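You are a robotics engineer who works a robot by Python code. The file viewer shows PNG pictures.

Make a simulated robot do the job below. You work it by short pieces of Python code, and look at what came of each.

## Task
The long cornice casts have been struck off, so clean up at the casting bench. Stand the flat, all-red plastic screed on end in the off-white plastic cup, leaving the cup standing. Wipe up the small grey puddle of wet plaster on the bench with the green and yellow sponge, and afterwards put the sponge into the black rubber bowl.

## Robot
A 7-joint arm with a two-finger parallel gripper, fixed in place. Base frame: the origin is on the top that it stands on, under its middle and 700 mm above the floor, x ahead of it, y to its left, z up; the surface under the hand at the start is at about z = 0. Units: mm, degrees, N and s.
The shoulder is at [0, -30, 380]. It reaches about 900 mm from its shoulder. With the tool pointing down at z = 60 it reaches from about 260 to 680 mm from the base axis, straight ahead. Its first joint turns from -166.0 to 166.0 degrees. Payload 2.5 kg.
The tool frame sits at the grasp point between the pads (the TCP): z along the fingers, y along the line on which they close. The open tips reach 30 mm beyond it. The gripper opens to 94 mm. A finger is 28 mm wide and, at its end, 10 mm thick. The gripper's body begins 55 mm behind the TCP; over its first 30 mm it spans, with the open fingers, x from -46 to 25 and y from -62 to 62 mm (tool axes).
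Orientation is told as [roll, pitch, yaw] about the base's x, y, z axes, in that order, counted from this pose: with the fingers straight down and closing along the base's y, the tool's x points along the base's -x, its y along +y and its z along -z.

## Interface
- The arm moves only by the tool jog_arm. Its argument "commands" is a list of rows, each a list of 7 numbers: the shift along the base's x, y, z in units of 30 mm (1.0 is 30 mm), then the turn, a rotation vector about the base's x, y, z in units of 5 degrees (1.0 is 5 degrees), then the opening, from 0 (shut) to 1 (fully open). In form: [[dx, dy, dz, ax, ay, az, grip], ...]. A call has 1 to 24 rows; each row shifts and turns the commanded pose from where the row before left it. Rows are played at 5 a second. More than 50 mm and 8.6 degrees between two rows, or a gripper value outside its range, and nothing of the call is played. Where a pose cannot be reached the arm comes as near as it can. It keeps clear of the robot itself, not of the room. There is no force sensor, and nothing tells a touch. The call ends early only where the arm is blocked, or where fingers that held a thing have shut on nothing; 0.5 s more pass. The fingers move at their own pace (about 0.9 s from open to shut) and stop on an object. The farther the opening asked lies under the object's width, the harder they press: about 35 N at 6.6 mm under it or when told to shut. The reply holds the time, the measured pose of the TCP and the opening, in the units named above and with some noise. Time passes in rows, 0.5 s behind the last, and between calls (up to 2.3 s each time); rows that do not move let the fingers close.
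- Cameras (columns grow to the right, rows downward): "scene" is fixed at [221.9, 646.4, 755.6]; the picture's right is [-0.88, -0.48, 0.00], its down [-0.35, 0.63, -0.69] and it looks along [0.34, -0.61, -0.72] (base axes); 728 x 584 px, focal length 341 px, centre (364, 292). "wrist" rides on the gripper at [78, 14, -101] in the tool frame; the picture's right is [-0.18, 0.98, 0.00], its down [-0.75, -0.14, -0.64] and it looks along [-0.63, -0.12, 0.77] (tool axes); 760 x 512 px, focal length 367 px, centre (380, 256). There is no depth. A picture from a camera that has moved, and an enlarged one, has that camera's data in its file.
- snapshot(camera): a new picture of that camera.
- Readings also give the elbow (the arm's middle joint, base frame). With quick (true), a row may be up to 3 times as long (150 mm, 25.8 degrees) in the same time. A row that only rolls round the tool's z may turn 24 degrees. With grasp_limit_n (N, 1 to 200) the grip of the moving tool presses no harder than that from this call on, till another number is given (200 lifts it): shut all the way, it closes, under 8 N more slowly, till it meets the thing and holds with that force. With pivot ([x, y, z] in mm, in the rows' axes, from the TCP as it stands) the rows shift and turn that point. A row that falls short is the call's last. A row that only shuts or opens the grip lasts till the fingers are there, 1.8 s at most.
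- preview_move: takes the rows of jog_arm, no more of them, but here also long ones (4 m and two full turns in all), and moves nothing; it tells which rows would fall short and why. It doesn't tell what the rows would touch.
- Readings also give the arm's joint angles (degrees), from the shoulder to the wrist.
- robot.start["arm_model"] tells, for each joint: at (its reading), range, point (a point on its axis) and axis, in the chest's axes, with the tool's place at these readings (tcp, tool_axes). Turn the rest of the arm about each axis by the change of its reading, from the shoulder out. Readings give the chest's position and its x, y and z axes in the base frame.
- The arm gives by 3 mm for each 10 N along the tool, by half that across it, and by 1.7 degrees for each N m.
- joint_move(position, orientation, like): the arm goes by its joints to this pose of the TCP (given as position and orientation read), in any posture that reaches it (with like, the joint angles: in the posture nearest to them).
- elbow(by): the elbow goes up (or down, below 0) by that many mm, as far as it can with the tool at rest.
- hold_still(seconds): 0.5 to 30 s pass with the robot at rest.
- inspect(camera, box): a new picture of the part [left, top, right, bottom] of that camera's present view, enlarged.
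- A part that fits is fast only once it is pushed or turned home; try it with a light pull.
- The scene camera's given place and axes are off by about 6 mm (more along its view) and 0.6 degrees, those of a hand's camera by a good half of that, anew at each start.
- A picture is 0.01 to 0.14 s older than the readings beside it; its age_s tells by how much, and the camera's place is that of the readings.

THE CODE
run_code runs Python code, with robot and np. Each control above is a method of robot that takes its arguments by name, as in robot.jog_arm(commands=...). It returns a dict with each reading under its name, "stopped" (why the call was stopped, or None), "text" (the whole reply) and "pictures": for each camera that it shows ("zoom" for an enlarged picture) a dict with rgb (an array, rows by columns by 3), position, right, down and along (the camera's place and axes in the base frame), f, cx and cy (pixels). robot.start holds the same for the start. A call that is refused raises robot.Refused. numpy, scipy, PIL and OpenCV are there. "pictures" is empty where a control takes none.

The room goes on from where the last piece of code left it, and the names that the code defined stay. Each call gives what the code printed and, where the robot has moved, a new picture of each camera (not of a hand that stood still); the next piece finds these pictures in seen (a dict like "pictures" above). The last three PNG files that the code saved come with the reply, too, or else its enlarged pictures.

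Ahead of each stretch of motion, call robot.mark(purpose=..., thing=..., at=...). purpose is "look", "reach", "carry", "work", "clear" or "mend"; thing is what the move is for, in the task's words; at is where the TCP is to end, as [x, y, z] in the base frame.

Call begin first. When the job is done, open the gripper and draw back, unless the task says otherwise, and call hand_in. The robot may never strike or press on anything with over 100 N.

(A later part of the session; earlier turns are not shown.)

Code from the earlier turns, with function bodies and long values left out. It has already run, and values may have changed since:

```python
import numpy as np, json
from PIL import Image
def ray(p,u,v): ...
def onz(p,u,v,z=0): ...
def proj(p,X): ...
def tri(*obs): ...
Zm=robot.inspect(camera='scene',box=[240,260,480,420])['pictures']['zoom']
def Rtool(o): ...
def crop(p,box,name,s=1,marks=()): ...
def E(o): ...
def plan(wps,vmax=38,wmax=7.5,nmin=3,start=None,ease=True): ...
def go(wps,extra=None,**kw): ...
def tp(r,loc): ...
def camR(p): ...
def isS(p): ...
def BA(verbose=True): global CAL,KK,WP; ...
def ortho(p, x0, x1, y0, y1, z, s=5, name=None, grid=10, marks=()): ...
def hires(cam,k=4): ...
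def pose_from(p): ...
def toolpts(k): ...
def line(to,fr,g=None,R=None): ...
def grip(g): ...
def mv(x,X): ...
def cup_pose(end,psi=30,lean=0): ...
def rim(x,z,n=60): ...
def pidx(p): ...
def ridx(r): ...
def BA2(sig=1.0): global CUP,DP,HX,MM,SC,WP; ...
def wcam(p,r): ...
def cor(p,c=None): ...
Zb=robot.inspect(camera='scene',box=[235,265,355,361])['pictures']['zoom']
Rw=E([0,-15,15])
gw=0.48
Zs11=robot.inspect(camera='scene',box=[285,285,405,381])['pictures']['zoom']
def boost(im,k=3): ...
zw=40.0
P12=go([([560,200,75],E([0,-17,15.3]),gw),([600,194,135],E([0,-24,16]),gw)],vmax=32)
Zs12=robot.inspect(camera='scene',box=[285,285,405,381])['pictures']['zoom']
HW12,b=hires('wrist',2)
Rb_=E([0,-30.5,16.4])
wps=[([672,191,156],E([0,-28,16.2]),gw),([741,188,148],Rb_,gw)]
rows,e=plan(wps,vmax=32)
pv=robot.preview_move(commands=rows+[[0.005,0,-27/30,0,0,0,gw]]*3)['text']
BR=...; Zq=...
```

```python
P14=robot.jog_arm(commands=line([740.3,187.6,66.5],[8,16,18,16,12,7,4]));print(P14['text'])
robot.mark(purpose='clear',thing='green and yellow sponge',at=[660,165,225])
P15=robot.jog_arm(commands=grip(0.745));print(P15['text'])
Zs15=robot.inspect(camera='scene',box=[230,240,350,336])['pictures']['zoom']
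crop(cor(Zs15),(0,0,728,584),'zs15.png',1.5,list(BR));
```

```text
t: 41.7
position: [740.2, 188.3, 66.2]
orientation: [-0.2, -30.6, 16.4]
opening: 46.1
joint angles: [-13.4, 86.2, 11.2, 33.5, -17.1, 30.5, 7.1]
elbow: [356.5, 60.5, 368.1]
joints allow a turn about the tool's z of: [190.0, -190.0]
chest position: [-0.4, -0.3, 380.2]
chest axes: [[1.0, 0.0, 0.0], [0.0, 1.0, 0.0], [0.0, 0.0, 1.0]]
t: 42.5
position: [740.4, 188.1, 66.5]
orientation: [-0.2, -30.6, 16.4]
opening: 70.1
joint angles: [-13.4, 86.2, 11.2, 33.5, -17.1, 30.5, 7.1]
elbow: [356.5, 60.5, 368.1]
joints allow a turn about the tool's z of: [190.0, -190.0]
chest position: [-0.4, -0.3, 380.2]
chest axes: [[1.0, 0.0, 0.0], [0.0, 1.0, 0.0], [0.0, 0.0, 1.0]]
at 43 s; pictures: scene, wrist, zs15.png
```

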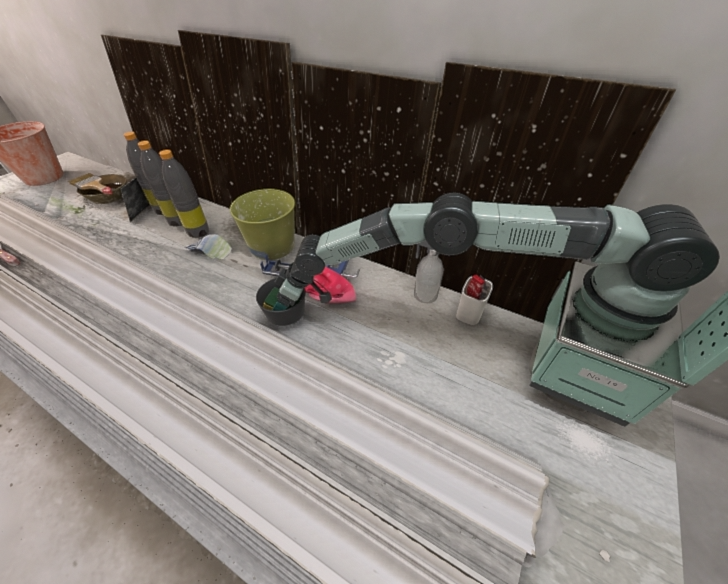

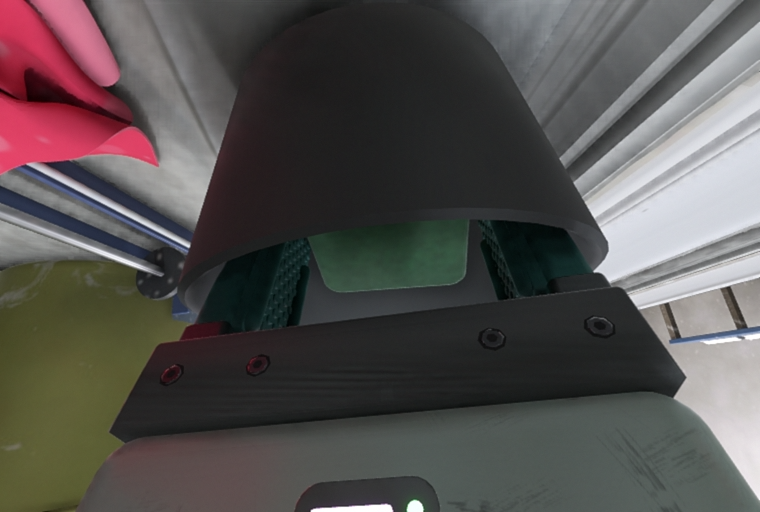

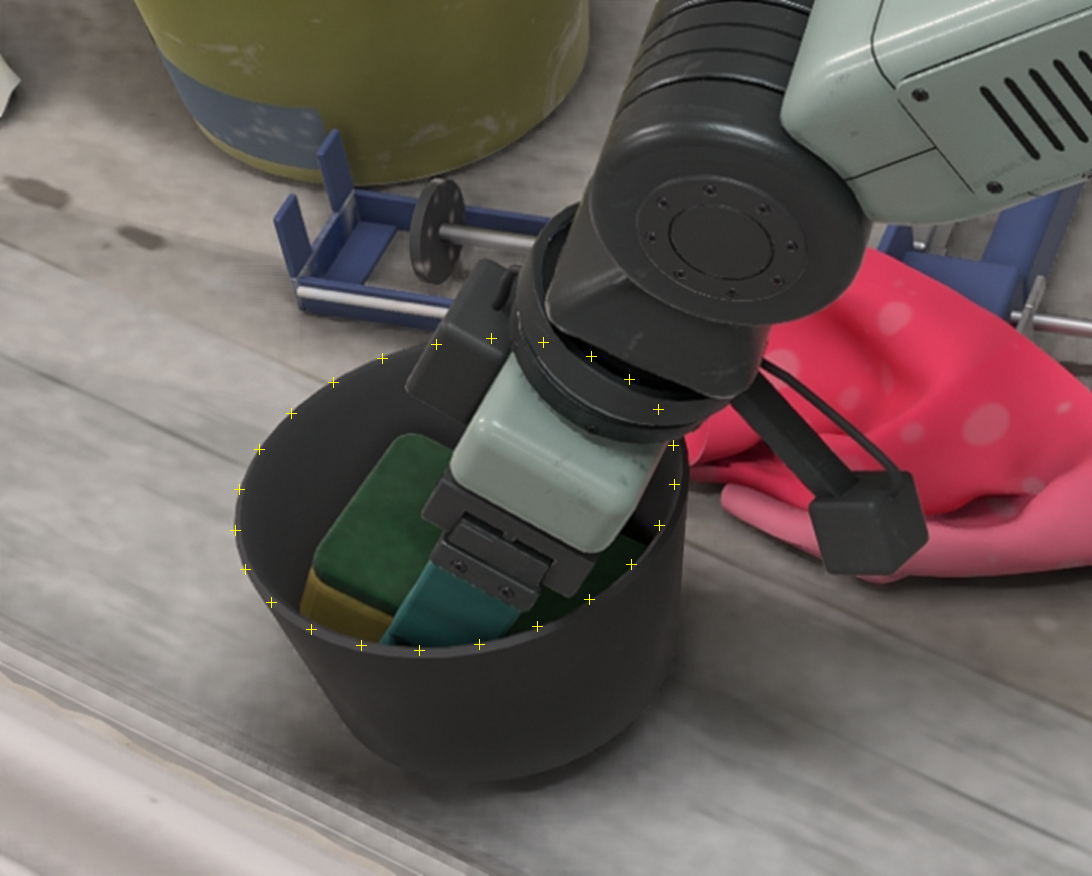

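```python
robot.mark(purpose='clear',thing='green and yellow sponge',at=[660,165,235])
P16=go([([739,187.2,130],Rb_,0.745),([660,165,235],E([0,-12,16.4]),1.0)],vmax=30)
Za=robot.inspect(camera='scene',box=[240,255,390,375])['pictures']['zoom']
Zb2=robot.inspect(camera='scene',box=[400,225,530,335])['pictures']['zoom']
Zq=robot.inspect(camera='scene',box=[300,310,370,366])['pictures']['zoom']
```

```text
9 rows
t: 44.7
position: [659.5, 165.4, 232.7]
orientation: [0.1, -12.1, 16.4]
opening: 92.1
joint angles: [-10.9, 60.0, 12.8, 54.9, -13.5, 54.1, 6.6]
elbow: [327.4, 44.2, 531.7]
joints allow a turn about the tool's z of: [190.0, -200.0]
chest position: [-0.4, -0.3, 380.2]
chest axes: [[1.0, 0.0, 0.0], [0.0, 1.0, 0.0], [0.0, 0.0, 1.0]]
at 45 s; pictures: scene, wrist, 186_zoom.png, 187_zoom.png, 188_zoom.png
```

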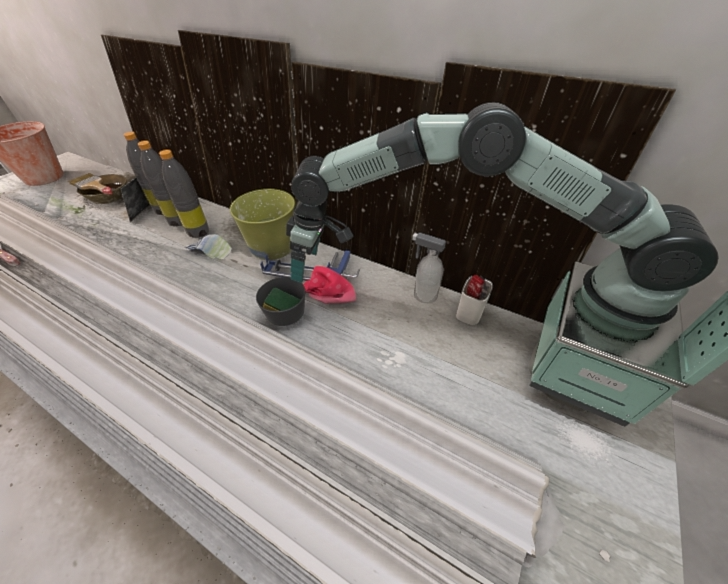

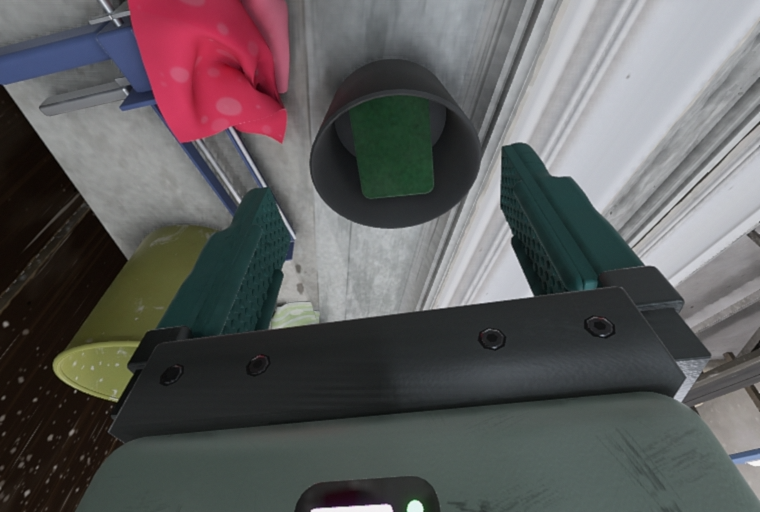

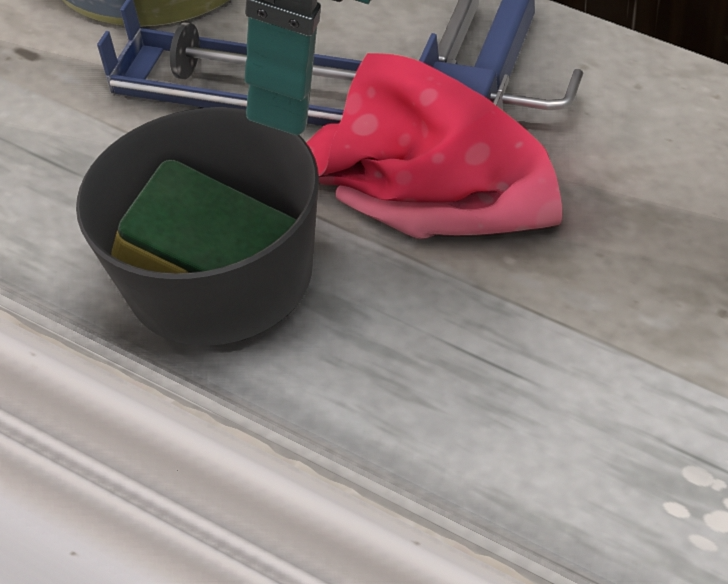

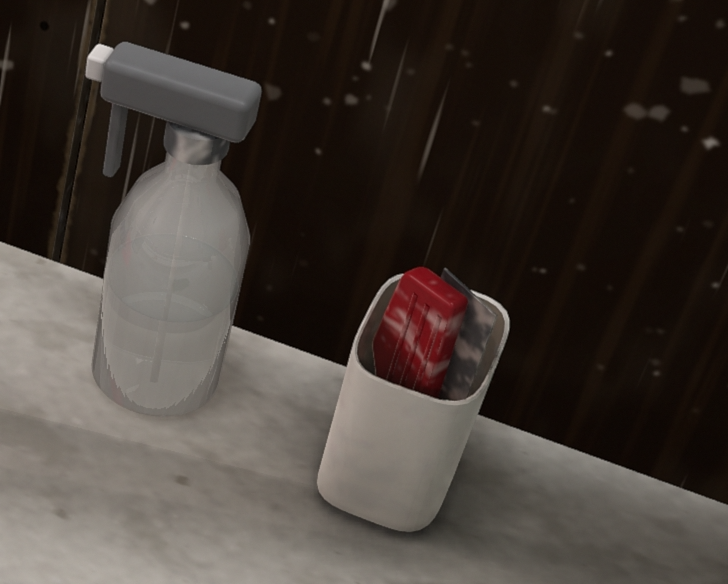

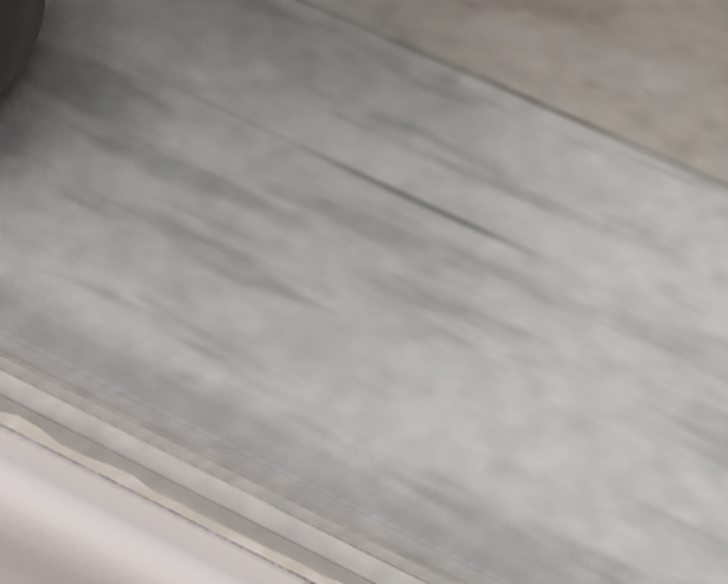

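Request:
hand_in()

```text
Handed in.
```

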